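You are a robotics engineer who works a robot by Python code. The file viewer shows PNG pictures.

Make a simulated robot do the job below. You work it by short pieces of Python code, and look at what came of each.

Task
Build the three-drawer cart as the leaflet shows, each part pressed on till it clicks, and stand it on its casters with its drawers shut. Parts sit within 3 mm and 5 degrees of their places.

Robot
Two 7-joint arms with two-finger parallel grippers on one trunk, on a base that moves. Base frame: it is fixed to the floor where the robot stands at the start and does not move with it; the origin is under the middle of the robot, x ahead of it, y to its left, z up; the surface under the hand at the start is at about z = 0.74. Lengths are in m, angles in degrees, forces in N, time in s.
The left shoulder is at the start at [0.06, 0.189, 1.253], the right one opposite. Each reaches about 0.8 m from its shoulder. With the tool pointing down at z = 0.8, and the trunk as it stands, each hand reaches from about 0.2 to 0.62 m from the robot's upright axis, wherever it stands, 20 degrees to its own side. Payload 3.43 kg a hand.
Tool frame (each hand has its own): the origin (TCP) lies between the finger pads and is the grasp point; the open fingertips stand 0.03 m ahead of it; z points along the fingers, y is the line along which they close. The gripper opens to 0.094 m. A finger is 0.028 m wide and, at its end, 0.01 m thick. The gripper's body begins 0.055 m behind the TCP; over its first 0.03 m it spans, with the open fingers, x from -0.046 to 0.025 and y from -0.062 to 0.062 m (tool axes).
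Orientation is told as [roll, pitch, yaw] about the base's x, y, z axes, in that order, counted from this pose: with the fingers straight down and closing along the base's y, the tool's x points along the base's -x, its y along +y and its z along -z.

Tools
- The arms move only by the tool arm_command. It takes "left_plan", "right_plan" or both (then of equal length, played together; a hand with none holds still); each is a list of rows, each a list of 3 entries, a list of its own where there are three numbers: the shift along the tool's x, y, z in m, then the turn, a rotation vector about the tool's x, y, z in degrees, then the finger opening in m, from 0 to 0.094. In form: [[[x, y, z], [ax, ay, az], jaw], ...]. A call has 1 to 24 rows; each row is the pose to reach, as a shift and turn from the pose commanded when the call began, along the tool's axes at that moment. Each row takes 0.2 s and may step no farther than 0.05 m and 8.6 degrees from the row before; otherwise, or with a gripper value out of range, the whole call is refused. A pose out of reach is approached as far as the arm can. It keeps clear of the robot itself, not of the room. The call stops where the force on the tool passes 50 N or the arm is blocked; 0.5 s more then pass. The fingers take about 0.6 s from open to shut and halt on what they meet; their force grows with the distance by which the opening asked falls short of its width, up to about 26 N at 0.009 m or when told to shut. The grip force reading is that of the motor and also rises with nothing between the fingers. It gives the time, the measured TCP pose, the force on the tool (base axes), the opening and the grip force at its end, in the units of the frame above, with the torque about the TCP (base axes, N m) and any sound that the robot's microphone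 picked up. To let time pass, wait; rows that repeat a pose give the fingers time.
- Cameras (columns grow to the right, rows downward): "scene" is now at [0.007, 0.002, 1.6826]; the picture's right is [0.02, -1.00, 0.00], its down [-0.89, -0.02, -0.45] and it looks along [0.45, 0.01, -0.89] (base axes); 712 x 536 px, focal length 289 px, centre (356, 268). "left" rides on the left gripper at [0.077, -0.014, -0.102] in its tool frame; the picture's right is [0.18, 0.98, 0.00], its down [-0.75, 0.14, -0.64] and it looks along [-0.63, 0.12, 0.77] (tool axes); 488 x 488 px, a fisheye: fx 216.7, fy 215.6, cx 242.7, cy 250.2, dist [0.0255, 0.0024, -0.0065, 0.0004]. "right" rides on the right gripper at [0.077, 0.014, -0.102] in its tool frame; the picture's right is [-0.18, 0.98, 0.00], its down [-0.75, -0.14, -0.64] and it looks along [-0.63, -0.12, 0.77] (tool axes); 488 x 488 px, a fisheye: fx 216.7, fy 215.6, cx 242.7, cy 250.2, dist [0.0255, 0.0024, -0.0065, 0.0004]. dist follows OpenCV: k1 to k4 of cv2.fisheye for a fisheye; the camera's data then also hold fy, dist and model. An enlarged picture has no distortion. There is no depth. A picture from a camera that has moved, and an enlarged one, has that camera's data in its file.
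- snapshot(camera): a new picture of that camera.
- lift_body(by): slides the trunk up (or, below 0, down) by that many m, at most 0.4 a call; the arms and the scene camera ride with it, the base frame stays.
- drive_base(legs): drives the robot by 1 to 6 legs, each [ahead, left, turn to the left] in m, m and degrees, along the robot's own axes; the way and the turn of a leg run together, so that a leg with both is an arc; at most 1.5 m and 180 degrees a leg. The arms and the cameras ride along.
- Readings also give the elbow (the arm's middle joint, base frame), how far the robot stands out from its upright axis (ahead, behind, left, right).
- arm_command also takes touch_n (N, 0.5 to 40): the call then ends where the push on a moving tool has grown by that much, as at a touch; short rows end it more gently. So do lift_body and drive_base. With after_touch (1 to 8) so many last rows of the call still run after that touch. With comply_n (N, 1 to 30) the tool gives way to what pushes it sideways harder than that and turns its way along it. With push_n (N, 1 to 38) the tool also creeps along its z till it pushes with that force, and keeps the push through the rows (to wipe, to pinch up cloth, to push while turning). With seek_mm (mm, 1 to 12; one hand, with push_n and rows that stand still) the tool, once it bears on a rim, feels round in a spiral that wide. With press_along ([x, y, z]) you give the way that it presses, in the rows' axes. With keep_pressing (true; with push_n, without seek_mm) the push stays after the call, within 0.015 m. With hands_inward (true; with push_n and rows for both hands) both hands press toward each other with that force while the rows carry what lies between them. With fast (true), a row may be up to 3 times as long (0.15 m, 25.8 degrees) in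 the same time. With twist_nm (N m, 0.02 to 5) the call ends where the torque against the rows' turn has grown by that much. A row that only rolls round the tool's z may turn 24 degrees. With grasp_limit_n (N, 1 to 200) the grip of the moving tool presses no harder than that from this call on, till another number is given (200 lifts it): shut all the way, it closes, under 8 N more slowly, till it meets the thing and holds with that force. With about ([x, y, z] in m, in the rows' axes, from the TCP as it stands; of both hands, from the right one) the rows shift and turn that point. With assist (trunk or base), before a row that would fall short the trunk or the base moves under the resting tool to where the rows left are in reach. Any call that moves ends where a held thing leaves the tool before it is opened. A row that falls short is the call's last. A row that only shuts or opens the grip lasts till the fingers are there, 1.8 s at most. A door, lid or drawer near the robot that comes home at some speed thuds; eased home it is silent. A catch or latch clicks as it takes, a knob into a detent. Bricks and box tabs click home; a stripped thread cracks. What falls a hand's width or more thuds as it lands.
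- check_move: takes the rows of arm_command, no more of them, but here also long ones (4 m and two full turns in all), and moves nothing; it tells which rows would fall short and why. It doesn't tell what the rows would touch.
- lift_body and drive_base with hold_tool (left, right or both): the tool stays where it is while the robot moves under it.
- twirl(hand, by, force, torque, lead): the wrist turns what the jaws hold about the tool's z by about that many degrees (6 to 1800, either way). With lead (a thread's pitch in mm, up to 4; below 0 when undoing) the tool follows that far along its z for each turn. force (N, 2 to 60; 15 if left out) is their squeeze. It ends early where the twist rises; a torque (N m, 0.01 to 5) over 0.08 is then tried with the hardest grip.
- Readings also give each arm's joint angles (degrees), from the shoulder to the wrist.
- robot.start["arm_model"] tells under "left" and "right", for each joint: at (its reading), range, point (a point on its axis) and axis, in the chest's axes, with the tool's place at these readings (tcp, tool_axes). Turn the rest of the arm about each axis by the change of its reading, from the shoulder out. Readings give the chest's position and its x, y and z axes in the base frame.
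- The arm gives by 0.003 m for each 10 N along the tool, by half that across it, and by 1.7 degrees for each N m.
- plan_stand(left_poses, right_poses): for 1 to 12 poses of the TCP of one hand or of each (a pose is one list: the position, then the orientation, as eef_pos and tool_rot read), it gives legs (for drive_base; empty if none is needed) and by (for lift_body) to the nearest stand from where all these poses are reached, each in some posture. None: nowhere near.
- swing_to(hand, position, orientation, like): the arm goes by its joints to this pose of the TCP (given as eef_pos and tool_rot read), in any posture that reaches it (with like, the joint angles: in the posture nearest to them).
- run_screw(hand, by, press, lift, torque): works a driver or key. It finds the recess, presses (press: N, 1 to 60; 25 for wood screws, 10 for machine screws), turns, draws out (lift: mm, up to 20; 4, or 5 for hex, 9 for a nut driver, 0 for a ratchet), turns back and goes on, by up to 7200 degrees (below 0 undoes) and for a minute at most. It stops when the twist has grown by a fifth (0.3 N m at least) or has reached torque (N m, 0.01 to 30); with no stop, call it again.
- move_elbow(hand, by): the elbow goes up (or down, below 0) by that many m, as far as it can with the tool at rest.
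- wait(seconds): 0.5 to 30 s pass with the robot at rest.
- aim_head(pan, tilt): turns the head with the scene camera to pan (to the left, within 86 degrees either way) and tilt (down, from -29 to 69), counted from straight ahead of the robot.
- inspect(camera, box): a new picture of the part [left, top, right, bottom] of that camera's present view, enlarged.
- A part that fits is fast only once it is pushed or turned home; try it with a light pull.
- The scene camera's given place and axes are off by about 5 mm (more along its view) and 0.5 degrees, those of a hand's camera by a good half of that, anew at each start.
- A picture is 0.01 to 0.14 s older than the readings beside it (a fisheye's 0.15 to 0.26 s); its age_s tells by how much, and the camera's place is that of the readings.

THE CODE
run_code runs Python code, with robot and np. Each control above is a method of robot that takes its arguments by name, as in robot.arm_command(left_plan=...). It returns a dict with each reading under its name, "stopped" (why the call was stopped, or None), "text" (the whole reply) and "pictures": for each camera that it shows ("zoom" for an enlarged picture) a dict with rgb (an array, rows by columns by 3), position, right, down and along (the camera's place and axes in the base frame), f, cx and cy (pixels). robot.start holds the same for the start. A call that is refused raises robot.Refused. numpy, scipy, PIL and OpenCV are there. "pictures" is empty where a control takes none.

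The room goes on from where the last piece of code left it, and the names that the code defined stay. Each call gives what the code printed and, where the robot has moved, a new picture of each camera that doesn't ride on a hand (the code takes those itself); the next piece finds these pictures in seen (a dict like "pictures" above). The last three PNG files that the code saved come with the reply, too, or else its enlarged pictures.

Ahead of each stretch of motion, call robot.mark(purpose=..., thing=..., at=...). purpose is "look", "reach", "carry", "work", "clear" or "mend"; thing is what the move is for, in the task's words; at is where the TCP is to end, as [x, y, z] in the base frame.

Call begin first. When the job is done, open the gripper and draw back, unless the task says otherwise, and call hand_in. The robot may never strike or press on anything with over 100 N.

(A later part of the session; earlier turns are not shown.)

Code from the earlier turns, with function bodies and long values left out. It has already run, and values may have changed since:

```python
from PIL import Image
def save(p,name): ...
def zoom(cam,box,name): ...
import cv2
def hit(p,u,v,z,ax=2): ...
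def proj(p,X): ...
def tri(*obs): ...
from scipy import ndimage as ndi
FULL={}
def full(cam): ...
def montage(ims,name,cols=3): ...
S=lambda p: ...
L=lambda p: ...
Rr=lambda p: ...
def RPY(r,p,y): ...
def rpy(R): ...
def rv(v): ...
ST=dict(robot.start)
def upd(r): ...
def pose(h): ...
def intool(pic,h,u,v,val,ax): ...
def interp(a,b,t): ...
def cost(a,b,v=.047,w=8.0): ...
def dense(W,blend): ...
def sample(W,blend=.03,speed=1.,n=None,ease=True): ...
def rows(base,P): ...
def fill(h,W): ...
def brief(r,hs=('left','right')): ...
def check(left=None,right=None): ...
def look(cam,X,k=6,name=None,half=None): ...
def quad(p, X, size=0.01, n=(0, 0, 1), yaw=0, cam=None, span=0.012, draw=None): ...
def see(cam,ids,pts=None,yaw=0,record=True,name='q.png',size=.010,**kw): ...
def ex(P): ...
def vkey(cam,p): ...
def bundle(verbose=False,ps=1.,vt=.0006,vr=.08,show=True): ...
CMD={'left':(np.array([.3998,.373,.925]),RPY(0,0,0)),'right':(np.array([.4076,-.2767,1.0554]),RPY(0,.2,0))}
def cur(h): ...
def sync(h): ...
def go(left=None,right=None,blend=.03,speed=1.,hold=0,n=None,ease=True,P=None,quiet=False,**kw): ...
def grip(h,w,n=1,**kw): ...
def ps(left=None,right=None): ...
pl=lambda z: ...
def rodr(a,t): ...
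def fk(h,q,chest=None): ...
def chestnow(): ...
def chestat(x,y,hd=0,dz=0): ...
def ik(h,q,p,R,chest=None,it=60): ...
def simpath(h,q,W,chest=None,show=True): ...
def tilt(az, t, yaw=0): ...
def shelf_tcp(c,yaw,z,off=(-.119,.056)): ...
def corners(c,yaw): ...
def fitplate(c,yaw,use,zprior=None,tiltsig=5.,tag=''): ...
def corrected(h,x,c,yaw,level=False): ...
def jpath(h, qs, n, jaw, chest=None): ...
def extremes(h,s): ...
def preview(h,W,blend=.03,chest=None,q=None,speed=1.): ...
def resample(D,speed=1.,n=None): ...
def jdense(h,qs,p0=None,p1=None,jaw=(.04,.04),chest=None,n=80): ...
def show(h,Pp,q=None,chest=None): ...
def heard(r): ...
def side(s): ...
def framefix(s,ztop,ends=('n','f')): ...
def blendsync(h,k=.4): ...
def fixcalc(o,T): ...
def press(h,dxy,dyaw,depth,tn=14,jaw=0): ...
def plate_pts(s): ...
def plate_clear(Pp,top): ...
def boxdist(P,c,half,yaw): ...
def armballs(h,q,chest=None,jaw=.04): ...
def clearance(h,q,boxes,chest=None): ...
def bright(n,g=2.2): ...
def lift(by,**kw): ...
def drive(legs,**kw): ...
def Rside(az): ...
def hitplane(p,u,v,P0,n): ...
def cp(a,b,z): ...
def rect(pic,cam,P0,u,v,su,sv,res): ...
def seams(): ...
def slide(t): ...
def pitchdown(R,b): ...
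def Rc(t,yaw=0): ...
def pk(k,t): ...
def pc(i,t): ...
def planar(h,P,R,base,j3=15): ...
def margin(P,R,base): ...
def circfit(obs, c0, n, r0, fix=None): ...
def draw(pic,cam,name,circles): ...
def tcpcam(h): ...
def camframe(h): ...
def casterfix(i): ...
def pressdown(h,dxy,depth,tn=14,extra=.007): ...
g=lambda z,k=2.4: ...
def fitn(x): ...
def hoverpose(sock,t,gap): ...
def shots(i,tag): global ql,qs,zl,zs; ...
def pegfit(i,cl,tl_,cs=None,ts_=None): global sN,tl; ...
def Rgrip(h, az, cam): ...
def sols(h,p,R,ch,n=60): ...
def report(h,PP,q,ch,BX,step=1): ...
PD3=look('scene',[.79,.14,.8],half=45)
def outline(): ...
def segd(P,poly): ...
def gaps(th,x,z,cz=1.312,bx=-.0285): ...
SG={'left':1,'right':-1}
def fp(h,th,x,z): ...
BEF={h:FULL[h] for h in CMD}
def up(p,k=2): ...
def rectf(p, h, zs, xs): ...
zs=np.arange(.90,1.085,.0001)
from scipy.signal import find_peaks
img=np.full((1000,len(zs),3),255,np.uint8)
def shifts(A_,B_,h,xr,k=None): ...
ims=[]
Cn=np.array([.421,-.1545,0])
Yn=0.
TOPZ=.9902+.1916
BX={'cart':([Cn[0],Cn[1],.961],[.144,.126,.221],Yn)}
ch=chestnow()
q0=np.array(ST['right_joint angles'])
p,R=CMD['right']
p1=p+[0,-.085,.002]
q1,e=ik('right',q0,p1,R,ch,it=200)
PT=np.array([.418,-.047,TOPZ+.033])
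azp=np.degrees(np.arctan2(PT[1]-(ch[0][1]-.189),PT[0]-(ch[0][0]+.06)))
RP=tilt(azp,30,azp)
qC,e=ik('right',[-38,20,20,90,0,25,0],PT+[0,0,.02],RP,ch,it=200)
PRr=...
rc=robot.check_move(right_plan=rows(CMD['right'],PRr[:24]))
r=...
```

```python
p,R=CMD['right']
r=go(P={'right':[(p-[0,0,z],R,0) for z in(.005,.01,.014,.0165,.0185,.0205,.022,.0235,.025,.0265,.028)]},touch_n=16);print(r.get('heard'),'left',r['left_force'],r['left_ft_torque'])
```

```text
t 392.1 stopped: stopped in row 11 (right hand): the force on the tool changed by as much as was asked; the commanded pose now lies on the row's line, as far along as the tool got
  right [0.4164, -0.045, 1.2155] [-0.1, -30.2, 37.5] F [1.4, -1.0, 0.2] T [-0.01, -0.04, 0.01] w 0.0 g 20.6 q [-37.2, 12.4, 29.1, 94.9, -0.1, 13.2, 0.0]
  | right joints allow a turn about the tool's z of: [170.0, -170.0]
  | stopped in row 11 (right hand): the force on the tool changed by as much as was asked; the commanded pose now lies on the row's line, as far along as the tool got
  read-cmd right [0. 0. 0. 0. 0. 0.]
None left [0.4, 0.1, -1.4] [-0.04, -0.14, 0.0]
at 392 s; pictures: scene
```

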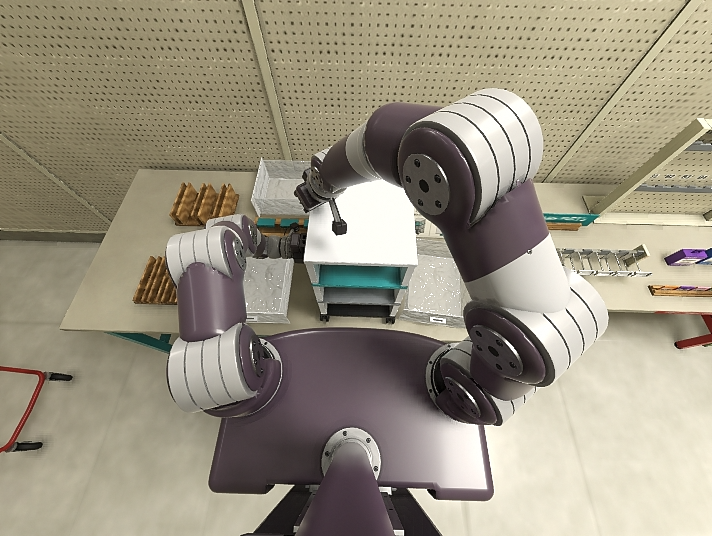

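```python
pr,Rr_=CMD['right'];pl,Rl_=CMD['left']
r=go(P={'right':[(pr-[0,0,z],Rr_,0) for z in(.002,.004,.0055,.0055,.0055,.0055,.0055)],'left':[(pl+[0,0,z],Rl_,.057) for z in(0,0,.001,.002,.003,.004,.004)]});print(r.get('heard'))
```

```text
t 395.6 stopped: None
  right [0.4168, -0.0447, 1.2154] [-0.2, -30.0, 37.5] F [-3.2, -2.4, 13.5] T [0.0, 0.08, 0.02] w 0.0 g 20.5 q [-37.3, 12.6, 28.9, 94.6, -0.6, 13.6, 0.5]
  left [0.4193, -0.0559, 0.9911] [90.2, 0.0, 179.6] F [2.7, 0.3, -15.2] T [-0.21, -0.15, -0.08] w 0.0383 g 0.2 q [15.4, 79.4, 42.1, 37.4, -104.8, -95.8, -69.8]
  | left joints allow a turn about the tool's z of: [110.0, -250.0]
  | right joints allow a turn about the tool's z of: [170.0, -170.0]
  read-cmd right [ 0.4  0.3  5.4 -0.2  0.1 -0.1]
  read-cmd left [-2.  -1.2 -2.7 -0.1  0.   0. ]
None
at 396 s; pictures: scene
```

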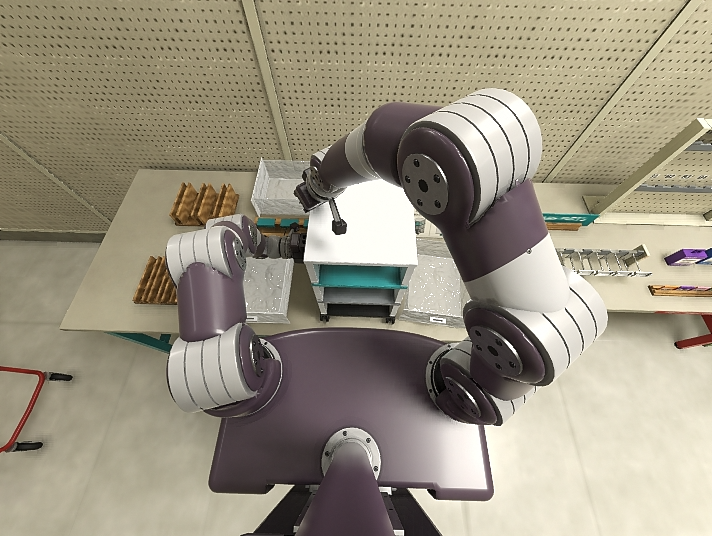

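```python
r=go(P={'right':[(pr-[0,0,z],Rr_,0) for z in(.0075,.0095,.0095,.0095,.0095)],'left':[(pl+[0,0,z],Rl_,.057) for z in(.004,.0055,.0065,.0075,.0075)]});print(r.get('heard'))
```

```text
t 398.9 stopped: None
  right [0.4169, -0.0445, 1.2154] [-0.2, -30.3, 37.6] F [-3.0, -3.1, 22.9] T [-0.07, 0.06, -0.04] w 0.0 g 20.0 q [-37.4, 12.4, 29.1, 94.9, -1.1, 13.1, 1.0]
  left [0.4194, -0.0556, 0.9913] [90.3, 0.0, 179.5] F [3.1, 2.6, -33.0] T [-0.43, -0.22, -0.07] w 0.0383 g 0.0 q [15.5, 79.4, 42.2, 37.5, -104.9, -95.9, -69.8]
  | left joints allow a turn about the tool's z of: [110.0, -250.0]
  | right joints allow a turn about the tool's z of: [170.0, -170.0]
  read-cmd right [ 0.5  0.5  9.4 -0.  -0.1  0. ]
  read-cmd left [-1.9 -0.9 -6.  -0.2  0.  -0.1]
None
at 399 s; pictures: scene
```

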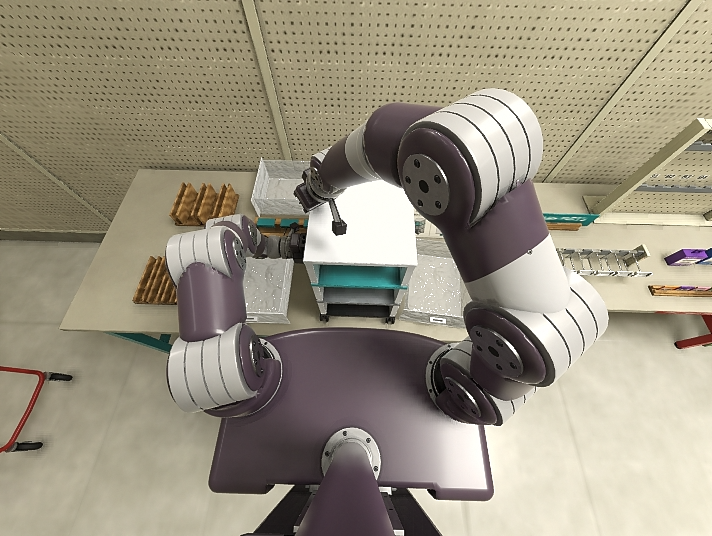

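```python
print(r['text'][-500:]);full('left');NOW33=FULL['left']
for xr in((.44,.46),(.465,.485),(.495,.515)): shifts(BEF['left'],FULL['left'],'left',xr)
Image.fromarray(up(FULL['left'])).save('n33.png')
```

```text
es: [-37.4, 12.4, 29.1, 94.9, -1.1, 13.1, 1.0]
right_elbow: [0.1617, -0.2363, 1.5662]
left joints allow a turn about the tool's z of: [110.0, -250.0]
right joints allow a turn about the tool's z of: [170.0, -170.0]
trunk travel left (down, up): [-0.887, 0.103]
robot x, y, heading: [-0.0284, -0.1509, 0.1]
stands out: [0.554, 0.23, 0.334, 0.28]
chest position: [-0.0244, -0.1479, 1.3142]
chest axes: [[1.0, 0.0025, -0.0023], [-0.0025, 1.0, -0.0008], [0.0023, 0.0008, 1.0]]
head pan, tilt: [1.4, 62.9]
left (0.44, 0.46) 0.9158:-0.43 0.9274:-0.31 0.9306:-0.24 0.9323:-0.07 0.9569:-0.17 0.9603:+0.07 0.9653:-0.26 0.9738:+0.01 0.9891:-0.22 0.9923:-0.34 0.9936:-0.32 0.9970:-0.01 1.0165:+0.01 1.0244:-0.08 1.0262:-0.06 1.0412:-0.06 1.0425:-0.07 1.0441:-0.11 1.0552:-0.29 1.0569:-0.32 1.0593:-0.33 1.0812:-0.56
left (0.465, 0.485) 0.9159:-0.39 0.9275:-0.30 0.9311:-0.09 0.9325:-0.07 0.9561:-0.13 0.9575:-0.19 0.9591:-0.08 0.9605:+0.01 0.9653:-0.20 0.9680:-0.23 0.9714:-0.30 0.9763:-0.21 0.9791:-0.12 0.9826:-0.20 0.9842:-0.08 0.9872:-0.30 0.9892:-0.26 0.9935:-0.19 1.0166:-0.08 1.0264:-0.09 1.0401:-0.06 1.0413:-0.06 1.0425:-0.06 1.0440:-0.11 1.0552:-0.23 1.0569:-0.30 1.0581:-0.29 1.0593:-0.26 1.0813:-0.53
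left (0.495, 0.515) 0.9161:-0.38 0.9277:-0.30 0.9310:-0.18 0.9330:+0.04 0.9571:-0.03 0.9606:+0.02 0.9627:-0.17 0.9653:-0.26 0.9675:-0.33 0.9716:-0.23 0.9742:+0.23 0.9762:+0.19 0.9791:-0.13 0.9833:-0.07 0.9872:-0.05 0.9892:-0.26 0.9906:-0.15 0.9939:-0.26 1.0166:-0.04 1.0244:+0.06 1.0265:-0.07 1.0422:-0.06 1.0440:-0.13 1.0548:-0.27 1.0560:-0.27 1.0576:-0.35 1.0588:-0.34 1.0825:-0.50
at 401 s; pictures: n33.png
```

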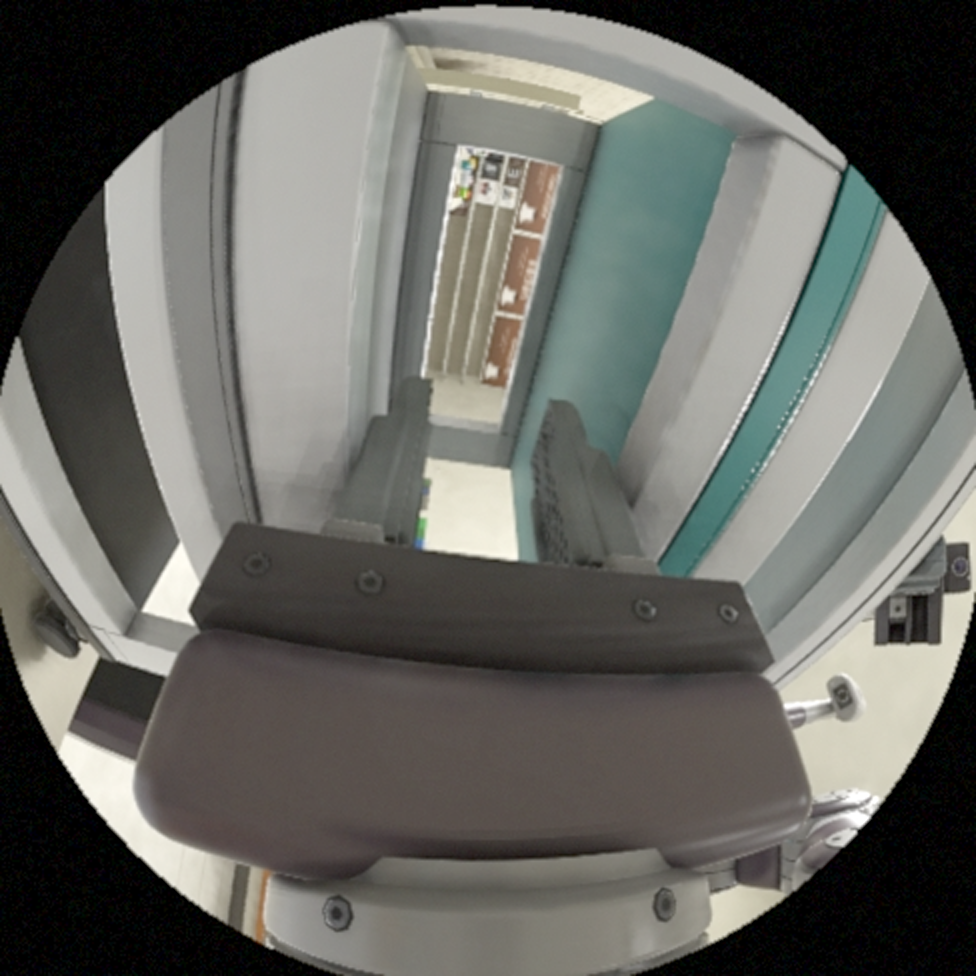

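```python
r=go(P={'right':[(pr-[0,0,z],Rr_,0) for z in(.0095,.007,.004,.003)],'left':[(pl+[0,0,z],Rl_,.057) for z in(.004,.0015,.0005,.0005)]});print(r.get('heard'))
full('left');NOW3=FULL['left']
for xr in((.44,.46),(.495,.515)): shifts(BEF['left'],FULL['left'],'left',xr)
```

```text
t 404.0 stopped: None
  right [0.417, -0.0442, 1.217] [-0.2, -30.3, 37.6] F [1.6, 0.6, 8.1] T [0.06, -0.07, 0.01] w 0.0 g 20.8 q [-37.3, 12.7, 29.1, 94.7, -0.7, 13.3, 0.5]
  left [0.42, -0.0553, 0.9902] [90.2, 0.0, 179.6] F [-1.4, 0.1, -3.0] T [-0.05, -0.02, -0.04] w 0.0383 g 0.0 q [15.4, 79.8, 41.8, 37.2, -104.8, -95.8, -69.6]
  | left joints allow a turn about the tool's z of: [110.0, -250.0]
  | right joints allow a turn about the tool's z of: [170.0, -170.0]
  read-cmd right [ 0.6  0.8  4.5 -0.  -0.1  0. ]
  read-cmd left [-1.3 -0.6 -0.1 -0.1  0.   0. ]
None
left (0.44, 0.46) 0.9153:-0.10 0.9269:-0.10 0.9301:-0.04 0.9318:-0.00 0.9563:-0.04 0.9587:-0.24 0.9647:-0.11 0.9732:+0.01 0.9883:-0.05 0.9914:-0.20 0.9926:-0.20 0.9961:+0.01 1.0154:+0.02 1.0232:+0.07 1.0249:+0.05 1.0397:-0.01 1.0410:-0.02 1.0425:-0.05 1.0535:-0.19 1.0552:-0.23 1.0575:-0.23 1.0790:-0.20 1.0806:-0.21
left (0.495, 0.515) 0.9157:-0.05 0.9273:-0.03 0.9306:-0.02 0.9326:+0.03 0.9566:+0.04 0.9601:+0.05 0.9624:-0.15 0.9647:-0.12 0.9670:-0.11 0.9710:-0.08 0.9736:+0.25 0.9755:+0.31 0.9785:+0.06 0.9814:+0.05 0.9826:+0.04 0.9864:+0.11 0.9884:-0.12 0.9899:-0.08 0.9931:-0.10 1.0156:+0.02 1.0233:+0.10 1.0253:-0.00 1.0409:-0.01 1.0426:-0.09 1.0533:-0.21 1.0559:-0.26 1.0572:-0.26 1.0804:-0.34
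at 404 s; pictures: scene
```

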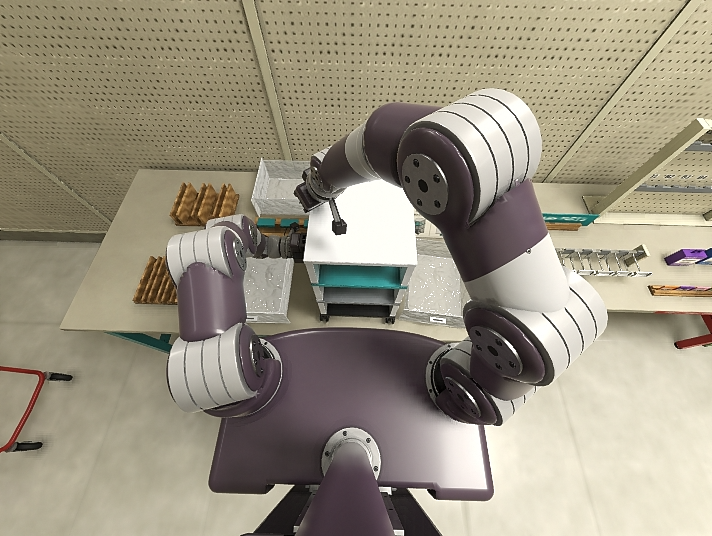

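```python
r=go(P={'left':[(pl+[0,0,z],Rl_,.057) for z in(-.0003,-.001)]});print(r.get('heard'))
full('left');NOW4=FULL['left']
for xr in((.44,.46),(.495,.515)): shifts(NOW3,FULL['left'],'left',xr)
```

```text
t 406.8 stopped: None
  left [0.42, -0.0552, 0.9899] [90.1, 0.0, 179.7] F [0.2, -0.7, 1.9] T [-0.02, -0.09, -0.08] w 0.0383 g 0.0 q [15.5, 79.8, 41.8, 37.2, -104.9, -95.7, -69.6]
  | left joints allow a turn about the tool's z of: [110.0, -250.0]
  read-cmd left [-1.3 -0.5  1.1 -0.  -0.   0.1]
None
left (0.44, 0.46) 0.9142:+0.45 0.9259:+0.41 0.9292:+0.17 0.9310:+0.06 0.9556:-0.00 0.9580:+0.13 0.9593:-0.00 0.9617:+0.05 0.9640:+0.22 0.9728:+0.02 0.9879:+0.21 0.9921:+0.16 0.9959:-0.00 1.0152:-0.00 1.0248:+0.01 1.0396:+0.01 1.0409:+0.04 1.0423:+0.08 1.0532:+0.30 1.0549:+0.24 1.0572:+0.32 1.0786:+0.25 1.0803:+0.23
left (0.495, 0.515) 0.9146:+0.47 0.9264:+0.41 0.9296:+0.24 0.9318:+0.02 0.9561:-0.00 0.9596:-0.00 0.9616:+0.27 0.9641:+0.21 0.9663:+0.16 0.9704:+0.17 0.9717:+0.16 0.9745:+0.17 0.9767:+0.14 0.9790:+0.15 0.9823:+0.16 0.9849:+0.18 0.9862:+0.15 0.9880:+0.19 0.9894:+0.20 0.9915:+0.19 0.9927:+0.18 1.0154:+0.01 1.0232:+0.05 1.0252:+0.01 1.0408:+0.05 1.0423:+0.14 1.0530:+0.24 1.0568:+0.28 1.0785:+0.27 1.0800:+0.30
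at 407 s; pictures: scene
```

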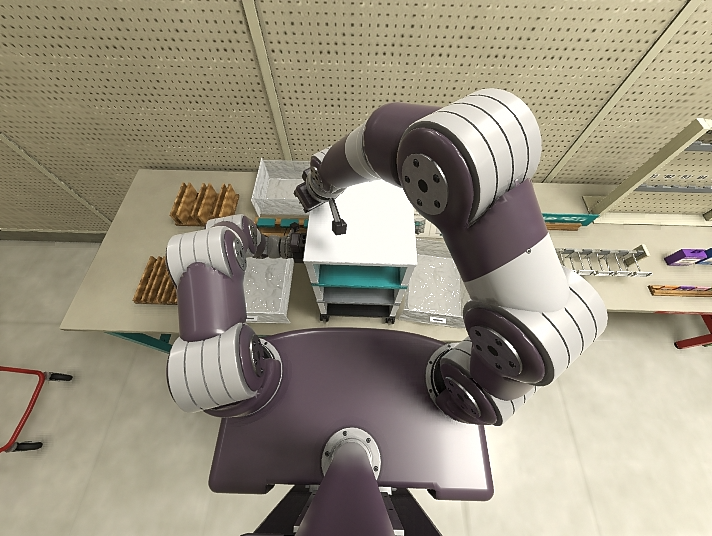

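```python
r=go(P={'left':[(pl+[0,0,0],Rl_,0)]});print(r.get('heard'))
r=go(P={'right':[(pr-[0,0,z],Rr_,0) for z in(.005,.008,.0095)],'left':[(pl+[0,0,z],Rl_,0) for z in(.007,.013,.016)]});print(r.get('heard'))
r=go(P={'left':[(pl+[0,0,z],Rl_,0) for z in np.arange(.0175,.031,.0015)]},touch_n=20);print(r.get('heard'),'right',r['right_force'])
```

```text
t 410.1 stopped: None
  left [0.4197, -0.0553, 0.9903] [90.1, -0.1, 179.7] F [0.4, 0.0, -0.3] T [0.01, -0.04, 0.02] w 0.0 g 19.1 q [15.5, 79.6, 41.9, 37.3, -104.9, -95.8, -69.6]
  | left joints allow a turn about the tool's z of: [110.0, -250.0]
  read-cmd left [-1.6 -0.6  0.5  0.   0.1  0.1]
None
t 411.2 stopped: None
  right [0.4169, -0.044, 1.2167] [-0.1, -30.7, 37.6] F [-0.6, -0.3, 19.0] T [0.05, -0.06, -0.01] w 0.0 g 20.4 q [-37.3, 12.8, 29.2, 94.6, -0.5, 12.6, 0.4]
  left [0.4191, -0.0566, 1.0053] [90.1, 0.0, 179.7] F [0.7, 0.1, -1.1] T [0.02, 0.02, 0.03] w 0.0 g 19.2 q [15.4, 75.6, 43.7, 39.8, -104.8, -95.6, -69.8]
  | left joints allow a turn about the tool's z of: [110.0, -250.0]
  | right joints allow a turn about the tool's z of: [170.0, -170.0]
  read-cmd right [ 0.5  1.  10.7  0.3 -0.4  0.1]
  read-cmd left [-2.2 -1.9 -0.5 -0.  -0.   0.1]
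None
t 413.2 stopped: stopped in row 8 (left hand): the force on the tool changed by as much as was asked; the commanded pose now lies on the row's line, as far along as the tool got
  left [0.4206, -0.0563, 1.0099] [90.6, 0.0, 179.5] F [-1.1, 1.0, -7.8] T [-0.12, -0.04, -0.03] w 0.0 g 18.9 q [15.2, 73.8, 44.7, 41.0, -104.7, -95.8, -70.4]
  | left joints allow a turn about the tool's z of: [110.0, -250.0]
  | heard: snap
  | stopped in row 8 (left hand): the force on the tool changed by as much as was asked; the commanded pose now lies on the row's line, as far along as the tool got
  read-cmd left [0. 0. 0. 0. 0. 0.]
snap right [0.3, -0.2, 0.6]
at 413 s; pictures: scene
```

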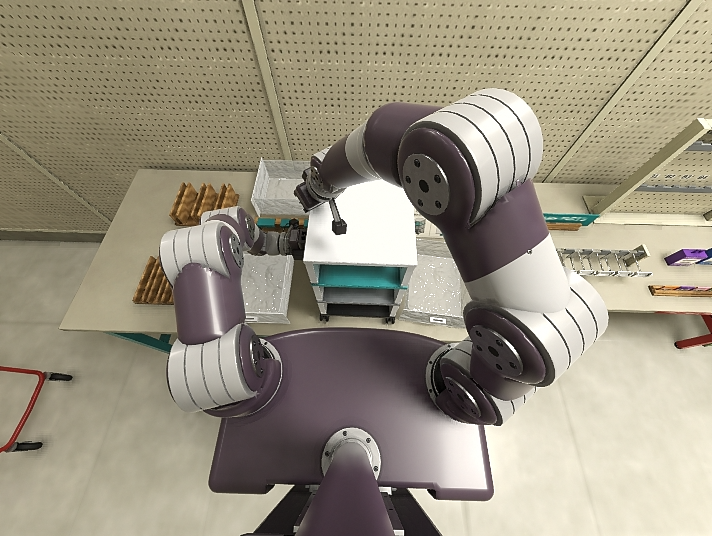

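```python
p,R=CMD['left'];pr,Rr_=CMD['right']
robot.mark(purpose='clear',thing='cart',at=[.42,.03,.992])
r=go(P={'left':[(p-[0,0,z],RG_,0) for z,RG_ in((.002,R),(.005,R),(.012,Rl_),(.018,Rl_))]+[(p+[0,y,-.018],Rl_,0) for y in(.02,.05,.08)],'right':[(pr-[0,0,z],Rr_,0) for z in(.001,.002,.003,.003,.003,.003,.003)]});print(r.get('heard'))
full('scene');full('left');z=zoom('scene',[50,290,210,410],'leg.png');q=S(z)
zc=zoom('scene',[290,240,430,345],'sd.png');save(FULL['left'],'ll.png')
```

```text
t 415.1 stopped: None
  left [0.4189, 0.0252, 0.9934] [89.8, 0.0, 179.7] F [-0.1, 0.3, -0.2] T [0.01, -0.01, -0.01] w 0.0 g 19.4 q [25.8, 84.2, 35.8, 33.0, -113.8, -101.3, -65.6]
  right [0.4167, -0.0443, 1.216] [-0.2, -30.7, 37.5] F [-1.9, -0.4, 5.9] T [0.0, 0.05, 0.02] w 0.0 g 20.9 q [-37.2, 12.6, 29.2, 94.7, -0.5, 12.8, 0.3]
  | left joints allow a turn about the tool's z of: [110.0, -240.0]
  | right joints allow a turn about the tool's z of: [170.0, -170.0]
  read-cmd left [-1.7  1.5  1.5  0.3 -0.   0.1]
  read-cmd right [ 0.3  0.7 13.   0.2 -0.4 -0.1]
None
at 415 s; pictures: scene, leg.png, sd.png, ll.png
```

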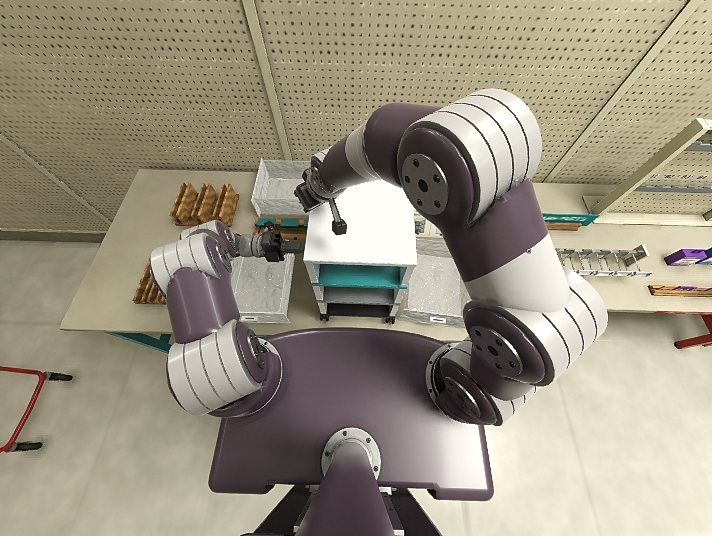

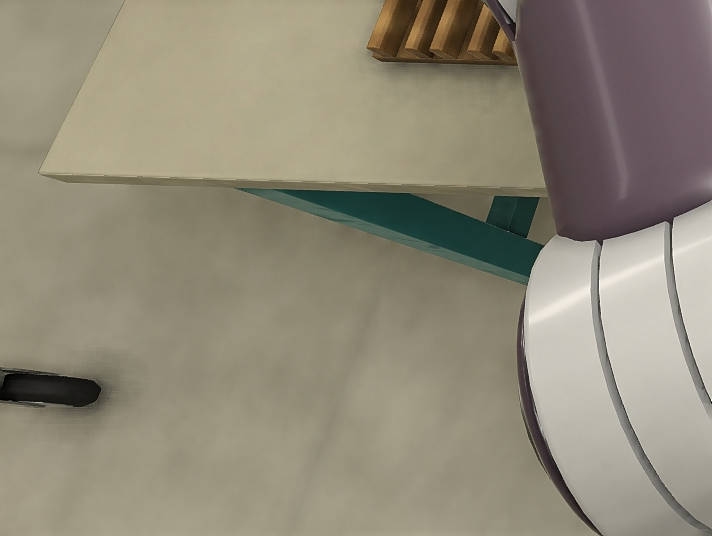

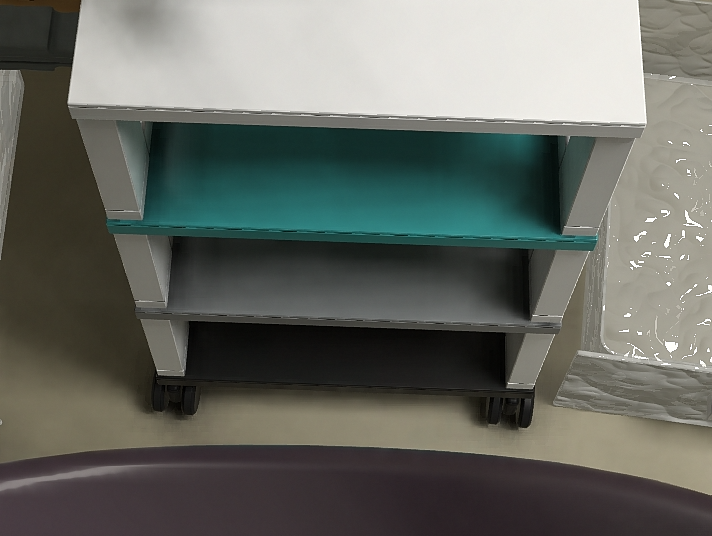

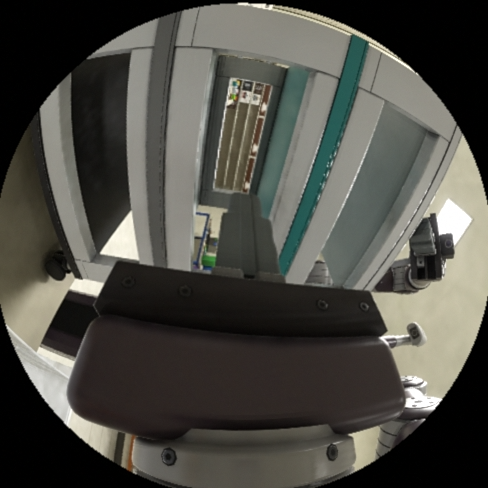

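```python
print('corner',hit(q,40,174,.74))
for zz in(.70,.6,.5): print(zz,hit(q,235,188,zz),hit(q,410,193,zz))
for yy in(.6,.65,.7): print(yy,hit(q,527,285,yy,1),hit(q,545,245,yy,1),hit(q,520,200,yy,1))
qa=S(PD3);z3=look('scene',[.79,.14,.8],half=45);save(z3,'e3.png');save(PD3,'e2.png')
```

```text
corner [0.2132 0.888  0.74  ]
0.7 [0.2158 0.7663 0.7   ] [0.2156 0.6233 0.7   ]
0.6 [0.2389 0.8541 0.6   ] [0.2388 0.6974 0.6   ]
0.5 [0.2621 0.9419 0.5   ] [0.262  0.7715 0.5   ]
0.6 [0.1708 0.6    0.5494] [0.2082 0.6    0.5414] [0.2361 0.6    0.5967]
0.65 [0.1839 0.65   0.4698] [0.2238 0.65   0.4612] [0.2535 0.65   0.5203]
0.7 [0.1971 0.7    0.3902] [0.2394 0.7    0.381 ] [0.271  0.7    0.4438]
at 415 s; pictures: e3.png, e2.png
```

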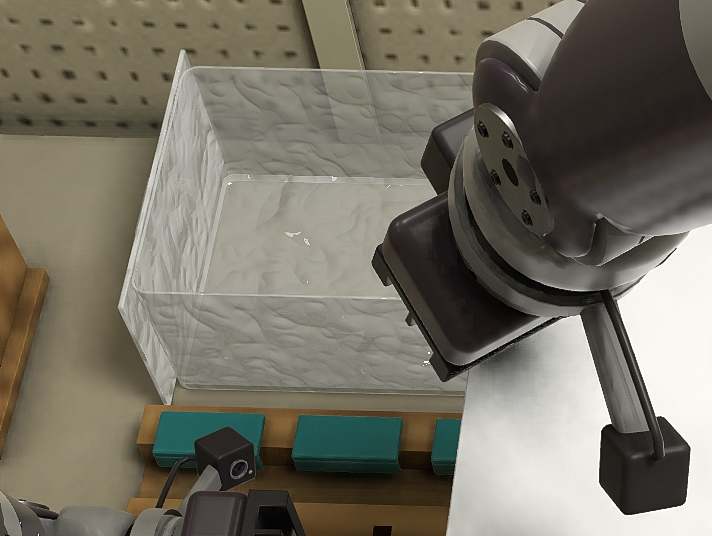

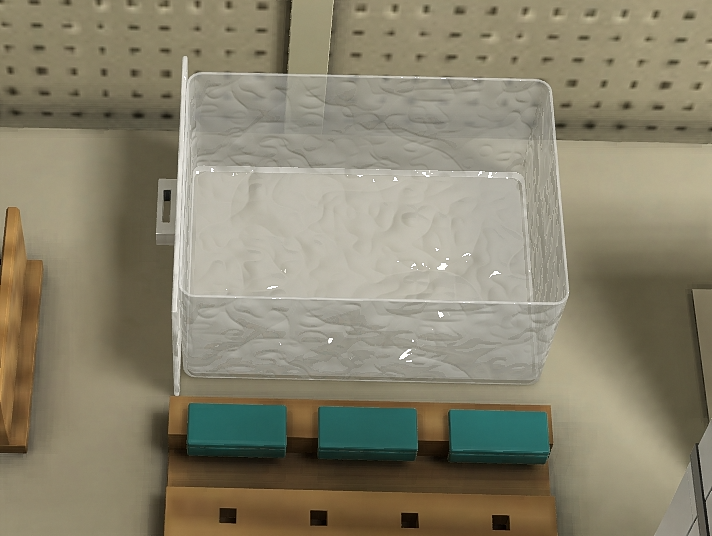

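```python
qb=S(z3)
for n,a,b in(('far top',(185,57),(183,50)),('near top',(175,313),(119,305)),('near bottom',(177,394),(167,404))): print(n,tri((qa,*a),(qb,*b)))
for n,uv in dict(rear_near=(568,296),rear_far=(552,84),wall_near=(300,297),wall_near2=(520,302),wall_far=(300,74),wall_far2=(520,79),p_far=(185,57),p_near=(175,313)).items(): print(n,hit(qa,*uv,.845))
def bestik(h,p,R,ch,q0):
    q,e=ik(h,q0,p,R,ch,it=300);return q,e
for t in(20,25,30):
  for b in((.07,.36,0,0),(.09,.36,0,-.01),(.07,.40,0,.0),(.09,.42,0,.02),(.09,.42,0,.06)):
    ch=chestat(*b);P_=np.array([.742,.268,.825]);sh=ch[0]+[.06,-.189,0];w=P_-.205*Rc(t)[:,2]-sh
    print(t,b,'d %.3f'%np.linalg.norm(w),np.round(bestik('right',P_,Rc(t),ch,[-10,90,10,30,0,25,10])[0]))
```

```text
far top (array([0.9447, 0.2729, 0.8506]), [0.0006, 0.0006])
near top (array([0.7053, 0.2719, 0.856 ]), [0.0017, 0.0017])
near bottom (array([0.7076, 0.2725, 0.7477]), [0.0011, 0.0011])
rear_near [ 0.7331 -0.0049  0.845 ]
rear_far [ 0.9297 -0.0063  0.845 ]
wall_near [0.7272 0.1848 0.845 ]
wall_near2 [0.727  0.0294 0.845 ]
wall_far [0.9345 0.1851 0.845 ]
wall_far2 [0.9341 0.0177 0.845 ]
p_far [0.9493 0.2732 0.845 ]
p_near [0.7111 0.2727 0.845 ]
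20 (0.07, 0.36, 0, 0) d 0.596 [-10. 113. -12.  20.  -5.  39.  14.]
20 (0.09, 0.36, 0, -0.01) d 0.574 [-10.  91.  11.  31.  -8.  28.  17.]
20 (0.07, 0.4, 0, 0.0) d 0.591 [ -6. 106.  -3.  20.  -3.  36.   8.]
20 (0.09, 0.42, 0, 0.02) d 0.579 [-4. 97.  9. 28. -3. 27.  6.]
20 (0.09, 0.42, 0, 0.06) d 0.598 [ -4. 120. -12.  20.  -3.  32.   6.]
25 (0.07, 0.36, 0, 0) d 0.584 [-10.  99.   6.  25. -10.  26.  18.]
25 (0.09, 0.36, 0, -0.01) d 0.562 [-11.  85.  18.  35. -15.  18.  24.]
25 (0.07, 0.4, 0, 0.0) d 0.579 [-6. 95. 10. 28. -7. 23. 12.]
25 (0.09, 0.42, 0, 0.02) d 0.568 [-4. 91. 16. 32. -6. 16. 10.]
25 (0.09, 0.42, 0, 0.06) d 0.587 [ -4. 109.   4.  21.  -5.  22.   8.]
30 (0.07, 0.36, 0, 0) d 0.573 [-11.  92.  15.  28. -19.  17.  27.]
30 (0.09, 0.36, 0, -0.01) d 0.551 [-11.  81.  28.  31. -27.  12.  37.]
30 (0.07, 0.4, 0, 0.0) d 0.568 [ -6.  90.  17.  31. -13.  13.  19.]
30 (0.09, 0.42, 0, 0.02) d 0.558 [ -4.  87.  22.  33. -15.   8.  18.]
30 (0.09, 0.42, 0, 0.06) d 0.578 [ -4. 102.  13.  25. -11.  11.  14.]
at 415 s; pictures: none, as the robot has not moved
```

```python
zc=zoom('left',[20,250,140,380],'col.png');bright('col.png',1.8);q=L(zc)
im=np.asarray(Image.open('col.png')).copy()
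for xx,col in((0,(255,0,0)),(.05,(0,255,0)),(.1,(0,0,255))):
    P_=[[xx-.0284,-.151+.06,zz] for zz in(.6,.7,.74,.8,.9)];uv=np.array([proj(q,X) for X in P_]).astype(np.int32);cv2.polylines(im,[uv],False,col,1)
    for u in uv: cv2.circle(im,tuple(int(t) for t in u),3,col,1)
Image.fromarray(im).resize((976,976)).save('col.png')
```

```text
at 415 s; pictures: col.png
```

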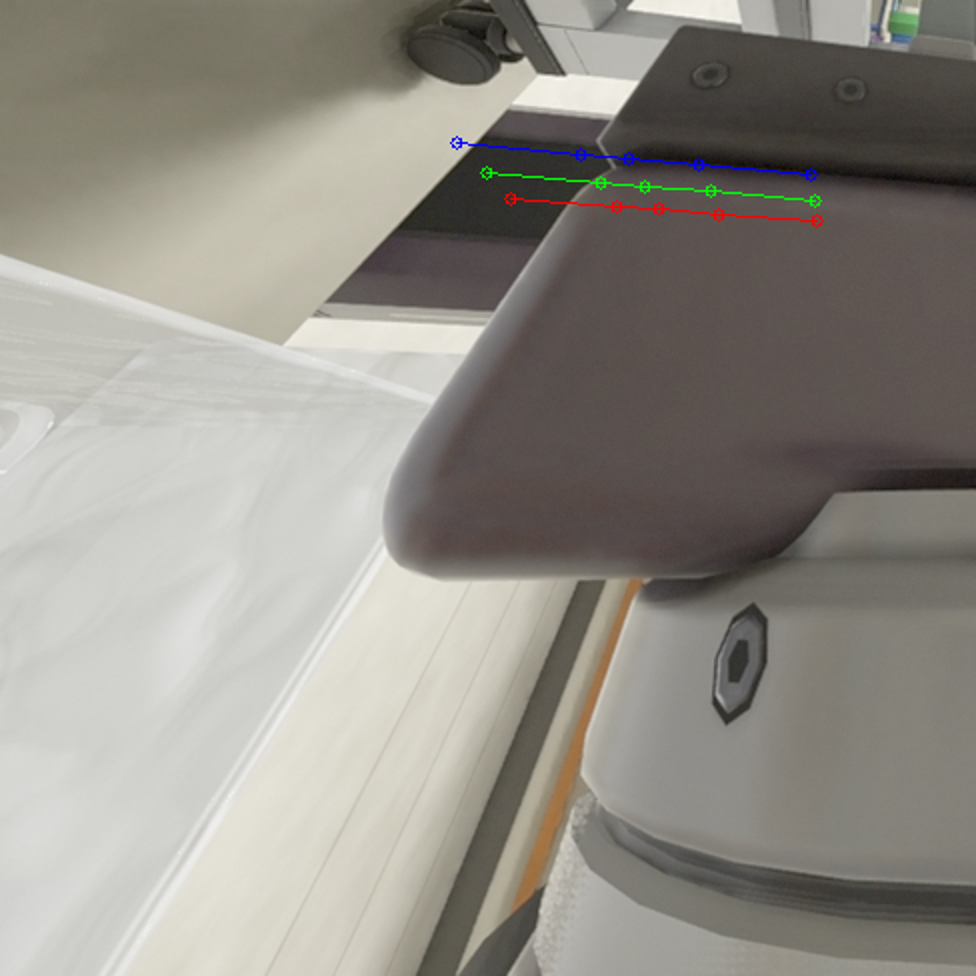

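```python
sync('right');p,R=CMD['right'];CMD['right']=(p-[0,0,.003],R);blendsync('left',1.)
robot.mark(purpose='reach',thing='drawer',at=[.76,.27,.825])
r=go(right=[(p+[0,0,.045],R,.04)],quiet=True)
r=drive([[.03,.36,0],[.098,.19,0]])
if not r['stopped']: r=lift(-.04)
print(r['chest position'])
full('scene');PD3b=look('scene',[.82,.14,.8],half=50);save(PD3b,'e3.png')
```

```text
t 419.9 stopped: None
  left [0.5423, 0.5783, 0.9946] [89.4, 0.1, -180.1] F [0.4, 0.2, 0.1] T [0.03, 0.01, -0.04] w 0.0 g 19.4 q [25.6, 83.6, 36.2, 33.3, -113.9, -101.0, -65.8]
  right [0.5385, 0.5089, 1.2609] [-0.1, -30.8, 37.8] F [0.2, 0.0, -0.2] T [-0.02, 0.03, 0.0] w 0.04 g 0.0 q [-37.6, 9.0, 25.7, 94.5, -0.8, 20.1, 0.9]
base [0.0987 0.4066 0.5   ] [array([-2.5, -7.4,  1.2]), array([-4.5, -7.3, -0.1])]
t 421.0 stopped: None
  left [0.5435, 0.5796, 0.9541] [89.6, -0.1, -180.1] F [-0.1, 0.2, -0.7] T [0.02, -0.02, 0.0] w 0.0 g 19.7 q [25.7, 84.4, 35.7, 33.0, -113.9, -101.1, -65.6]
  right [0.5401, 0.5128, 1.2198] [-0.2, -30.5, 38.0] F [-0.9, 0.3, -0.3] T [0.01, -0.02, -0.03] w 0.04 g 0.1 q [-37.6, 9.2, 26.0, 94.4, -0.9, 19.8, 1.0]
trunk [-0.847, 0.143] [array([-1.3, -6.1,  0.7]), array([-2.9, -3.4, -1.2])]
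[0.0988, 0.4055, 1.2769]
at 421 s; pictures: scene, e3.png
```

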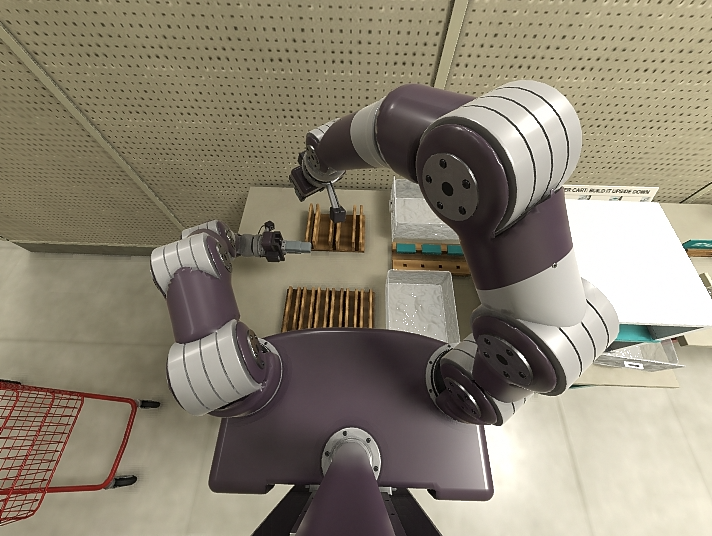

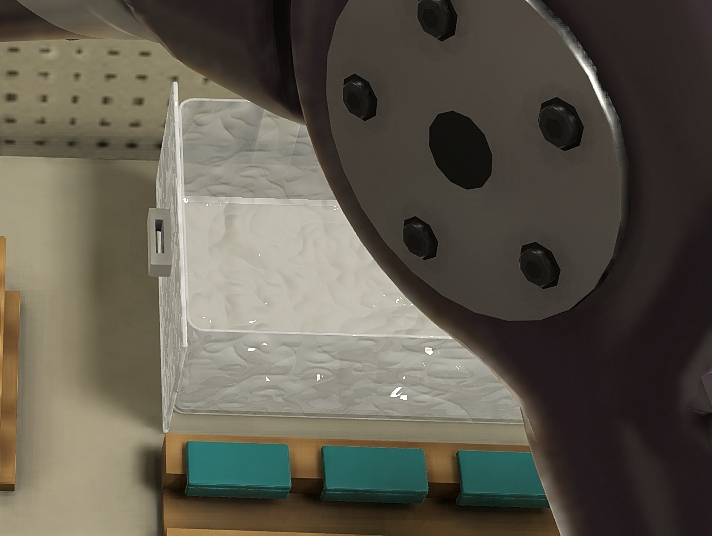

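```python
qb=S(PD3b);print([hit(qb,*uv,.85) for uv in((175,82),(184,346))],hit(qb,166,432,.742))
ch=chestnow();bx,by=ch[0][:2]
for h in CMD: blendsync(h,1.)
G3=np.array([.762,.2705,.825]);R3=Rc(30,0);PRE3=G3-.085*R3[:,2]
qr0=np.array(ST['right_joint angles']);qpre,e=ik('right',[-5,70,20,50,-5,15,10],PRE3,R3,ch,it=300);print(np.round(qpre),e,np.round(ik('right',qpre,G3,R3,ch,it=300)[0]))
DR=jdense('right',[qr0,qpre],p0=CMD['right'],p1=(PRE3,R3),jaw=(.04,.04))
ql0=np.array(ST['left_joint angles'])
PH=np.array([bx+.50,by+.12,1.27]);azh=np.degrees(np.arctan2(.12-.189,.44));RH=tilt(azh,33,azh-90)
qH,e=ik('left',[-9,10,20,100,0,20,-90],PH,RH,ch,it=300);print(np.round(qH),e)
DL=jdense('left',[ql0,[22,45,32,75,-70,-70,-72],[5,8,25,112,0,-14,-88],qH],p0=CMD['left'],p1=(PH,RH),jaw=(0,0))
PL=resample(DL);PRr=resample(DR,n=len(PL));print(len(PL))
OB={'D1':([.40,.2,.795],[.145,.12,.055],0),'D3':([.8265,.135,.795],[.12,.14,.055],0),'rack':([.74,.495,.78],[.09,.125,.042],0)}
report('left',PL,ql0.copy(),ch,OB,2);report('right',PRr,qr0.copy(),ch,OB,3)
print(min(np.linalg.norm(a[0]-b[0]) for a,b in zip(PL,PRr)))
if len(PL)<=24: print(robot.check_move(left_plan=rows(CMD['left'],PL),right_plan=rows(CMD['right'],PRr))['text'])
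```

```text
[array([0.9456, 0.2735, 0.85  ]), array([0.7092, 0.2739, 0.85  ])] [0.7092 0.273  0.742 ]
[ -6.  59.  49.  36. -30.   7.  36.] 7.931866964438133e-05 [ -6.  95.  14.  30. -15.  12.  20.]
[ -9.   3.  19. 104.   0.  21. -90.] 0.00014550421516301492
20
[0.562 0.582 0.97 ] [  26.   81.   37.   34. -110.  -99.  -65.] 0.000 D1 0.321(body) D3 0.389(body) rack 0.111(body) tip 0.262 0.334 0.171
[0.626 0.593 1.03 ] [ 25.  66.  42.  42. -98. -91. -65.] 0.000 D1 0.338(body) D3 0.404(body) rack 0.157(body) tip 0.316 0.348 0.207
[0.675 0.607 1.087] [ 24.  51.  47.  51. -85. -80. -65.] 0.000 D1 0.368(body) D3 0.414(body) rack 0.209(body) tip 0.381 0.386 0.262
[0.708 0.627 1.136] [ 22.  37.  51.  58. -72. -69. -66.] 0.000 D1 0.404(body) D3 0.437(body) rack 0.256(body) tip 0.443 0.435 0.309
[0.723 0.651 1.172] [ 20.  26.  54.  66. -58. -57. -68.] 0.000 D1 0.434(body) D3 0.462(body) rack 0.295(body) tip 0.493 0.482 0.345
[0.718 0.674 1.195] [ 18.  15.  57.  73. -43. -46. -72.] 0.000 D1 0.453(body) D3 0.482(body) rack 0.325(body) tip 0.525 0.518 0.369
[0.693 0.688 1.206] [ 14.   4.  59.  80. -25. -33. -76.] 0.000 D1 0.455(upper) D3 0.494(body) rack 0.347(body) tip 0.534 0.538 0.379
[0.651 0.673 1.208] [  9.  -6.  58.  88.  -6. -17. -84.] 0.000 D1 0.449(body) D3 0.496(body) rack 0.372(body) tip 0.510 0.527 0.374
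[0.621 0.609 1.223] [  1. -10.  51.  93.  -1.   3. -88.] 0.000 D1 0.441(body) D3 0.496(body) rack 0.413(body) tip 0.465 0.489 0.379
[0.604 0.54  1.26 ] [ -7. -10.  43.  90.   0.  22. -90.] 0.000 D1 0.455(upper) D3 0.515(body) rack 0.465(body) tip 0.449 0.474 0.415
[0.599 0.526 1.27 ] [ -9. -10.  41.  89.   0.  26. -90.] 0.000 D1 0.455(upper) D3 0.522(body) rack 0.478(body) tip 0.449 0.475 0.424
[0.551 0.51  1.212] [-36.  12.  26.  92.  -1.  19.   1.] 0.000 D1 0.376(upper) D3 0.455(body) rack 0.437(body) tip 0.391 0.439 0.375
[0.607 0.487 1.169] [-31.  21.  27.  85.  -6.  17.   7.] 0.000 D1 0.366(cam) D3 0.395(body) rack 0.387(body) tip 0.349 0.376 0.322
[0.653 0.455 1.12 ] [-26.  30.  28.  78. -12.  14.  14.] 0.000 D1 0.314(cam) D3 0.332(body) rack 0.335(body) tip 0.308 0.309 0.272
[0.689 0.416 1.068] [-21.  39.  30.  70. -18.  11.  21.] 0.000 D1 0.258(cam) D3 0.267(body) rack 0.281(body) tip 0.269 0.241 0.220
[0.712 0.371 1.014] [-16.  46.  34.  62. -25.   9.  29.] 0.000 D1 0.201(cam) D3 0.204(body) rack 0.225(body) tip 0.235 0.169 0.166
[0.723 0.323 0.958] [-11.  53.  39.  52. -31.   7.  36.] 0.000 D1 0.146(cam) D3 0.146(body) rack 0.170(body) tip 0.210 0.096 0.119
[0.721 0.277 0.906] [ -7.  59.  46.  41. -35.   6.  41.] 0.000 D1 0.097(cam) D3 0.097(body) rack 0.123(body) tip 0.193 0.030 0.109
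[0.72  0.27  0.899] [ -6.  60.  47.  39. -36.   6.  42.] 0.000 D1 0.090(cam) D3 0.091(body) rack 0.118(body) tip 0.191 0.023 0.112
0.15384396226529579
every row is in reach
at 421 s; pictures: scene
```

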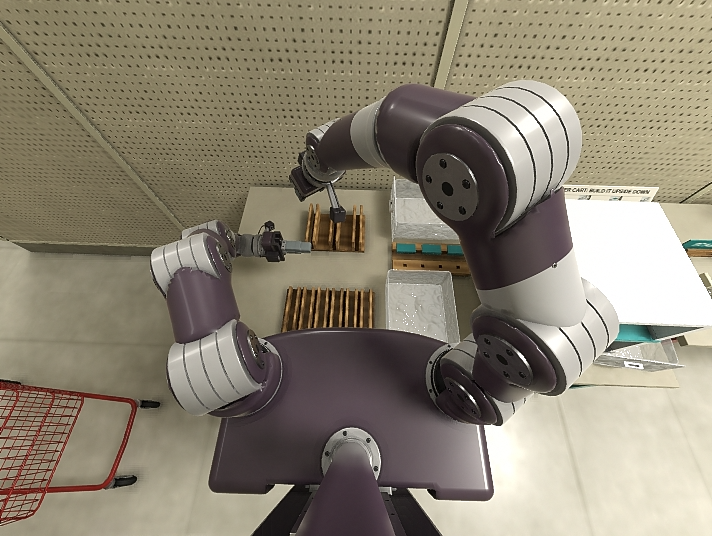

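```python
G3=np.array([.760,.271,.825]);R3=Rc(29,0);PRE3=np.array([.728,.271,.897])
qpre,e=ik('right',[-5,70,20,50,-5,15,10],PRE3,Rc(24),ch,it=300);print(np.round(qpre))
DR=jdense('right',[qr0,qpre],p0=CMD['right'],p1=(PRE3,Rc(24)),jaw=(.04,.04));PRr=resample(DR);print(len(PRr));PRr=PRr+[PRr[-1]]*(len(PL)-len(PRr))
print(min(np.linalg.norm(a[0]-b[0]) for a,b in zip(PL,PRr)))
rc=robot.check_move(left_plan=rows(CMD['left'],PL),right_plan=rows(CMD['right'],PRr));print(rc['text'])
if 'every row' in rc['text']:
    r=go(P={'left':PL,'right':PRr});full('right');q=Rr(FULL['right'])
    z=look('right',[.77,.272,.84],half=70);im=g(z,1.3).copy()
    cv2.polylines(im,[np.array([proj(Rr(z),X) for X in([.709,.2735,.85],[.85,.2735,.85])]).astype(np.int32)],False,(255,0,0),1)
    montage([im,FULL['right']],'p3.png')
```

```text
[ -6.  70.  24.  51. -13.  11.  18.]
12
0.15498562183932668
every row is in reach
t 425.4 stopped: None
  left [0.5983, 0.5245, 1.27] [33.0, 0.0, -98.6] F [-0.7, -0.2, 0.0] T [-0.02, 0.0, -0.01] w 0.0 g 19.5 q [-9.3, -9.6, 40.1, 90.4, -0.4, 26.0, -89.5]
  right [0.7266, 0.2717, 0.8969] [0.2, -24.1, 0.2] F [-0.4, 0.0, 0.0] T [-0.02, 0.02, 0.0] w 0.04 g 0.1 q [-6.0, 68.4, 25.5, 51.6, -13.4, 10.6, 19.1]
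  | left joints allow a turn about the tool's z of: [80.0, -260.0]
  | right joints allow a turn about the tool's z of: [160.0, -200.0]
  read-cmd left [-0.5 -1.   0.   0.  -0.   0.3]
  read-cmd right [-1.4  0.7 -0.1  0.2 -0.1  0.3]
at 425 s; pictures: scene, p3.png
```

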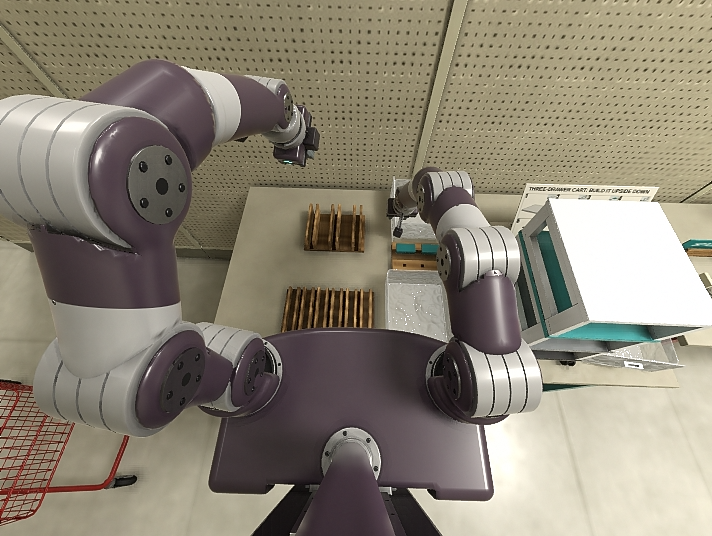

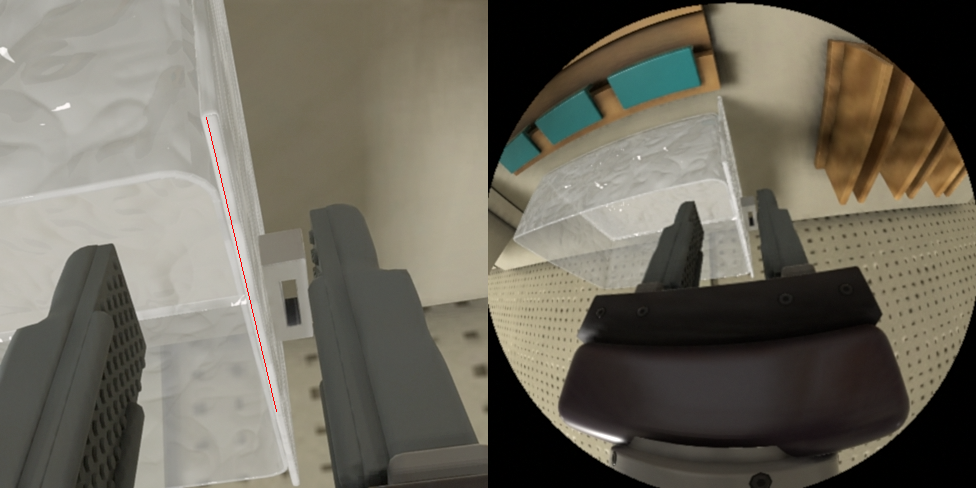

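```python
HR=[look('right',[.665,y,.77],half=55) for y in(.225,.13)];BR3=look('right',[.8265,.285,.81],half=22)
montage([g(HR[0],1.5),g(HR[1],1.5),g(BR3,1.2)],'hr.png')
G3=np.array([.7605,.2725,.825])
r=go(left=None,right=[(G3-.03*R3[:,2]+[0,0,.003],R3,.04),(G3,R3,.04)],speed=.6)
if not r['stopped']: r=grip('right',0)
```

```text
t 426.8 stopped: None
  right [0.7585, 0.2725, 0.8244] [0.0, -29.0, 0.0] F [1.3, 0.3, -1.0] T [0.02, 0.01, 0.0] w 0.04 g 0.1 q [-5.9, 93.1, 14.0, 32.3, -15.1, 12.0, 20.5]
  | right joints allow a turn about the tool's z of: [160.0, -200.0]
  read-cmd right [-2.   0.  -0.6  0.   0.   0. ]
t 427.4 stopped: None
  right [0.7591, 0.2716, 0.8247] [0.0, -29.0, 0.2] F [0.3, -0.2, 1.3] T [-0.05, 0.19, 0.1] w 0.0118 g 25.8 q [-5.9, 93.1, 13.8, 32.4, -14.9, 12.1, 20.1]
  | left_mean force: [-0.1, 0.31, 0.04]
  | right_mean force: [0.11, 0.03, 0.07]
  | right joints allow a turn about the tool's z of: [160.0, -200.0]
  read-cmd right [-1.4 -0.9 -0.3  0.   0.   0.2]
at 427 s; pictures: scene, hr.png
```

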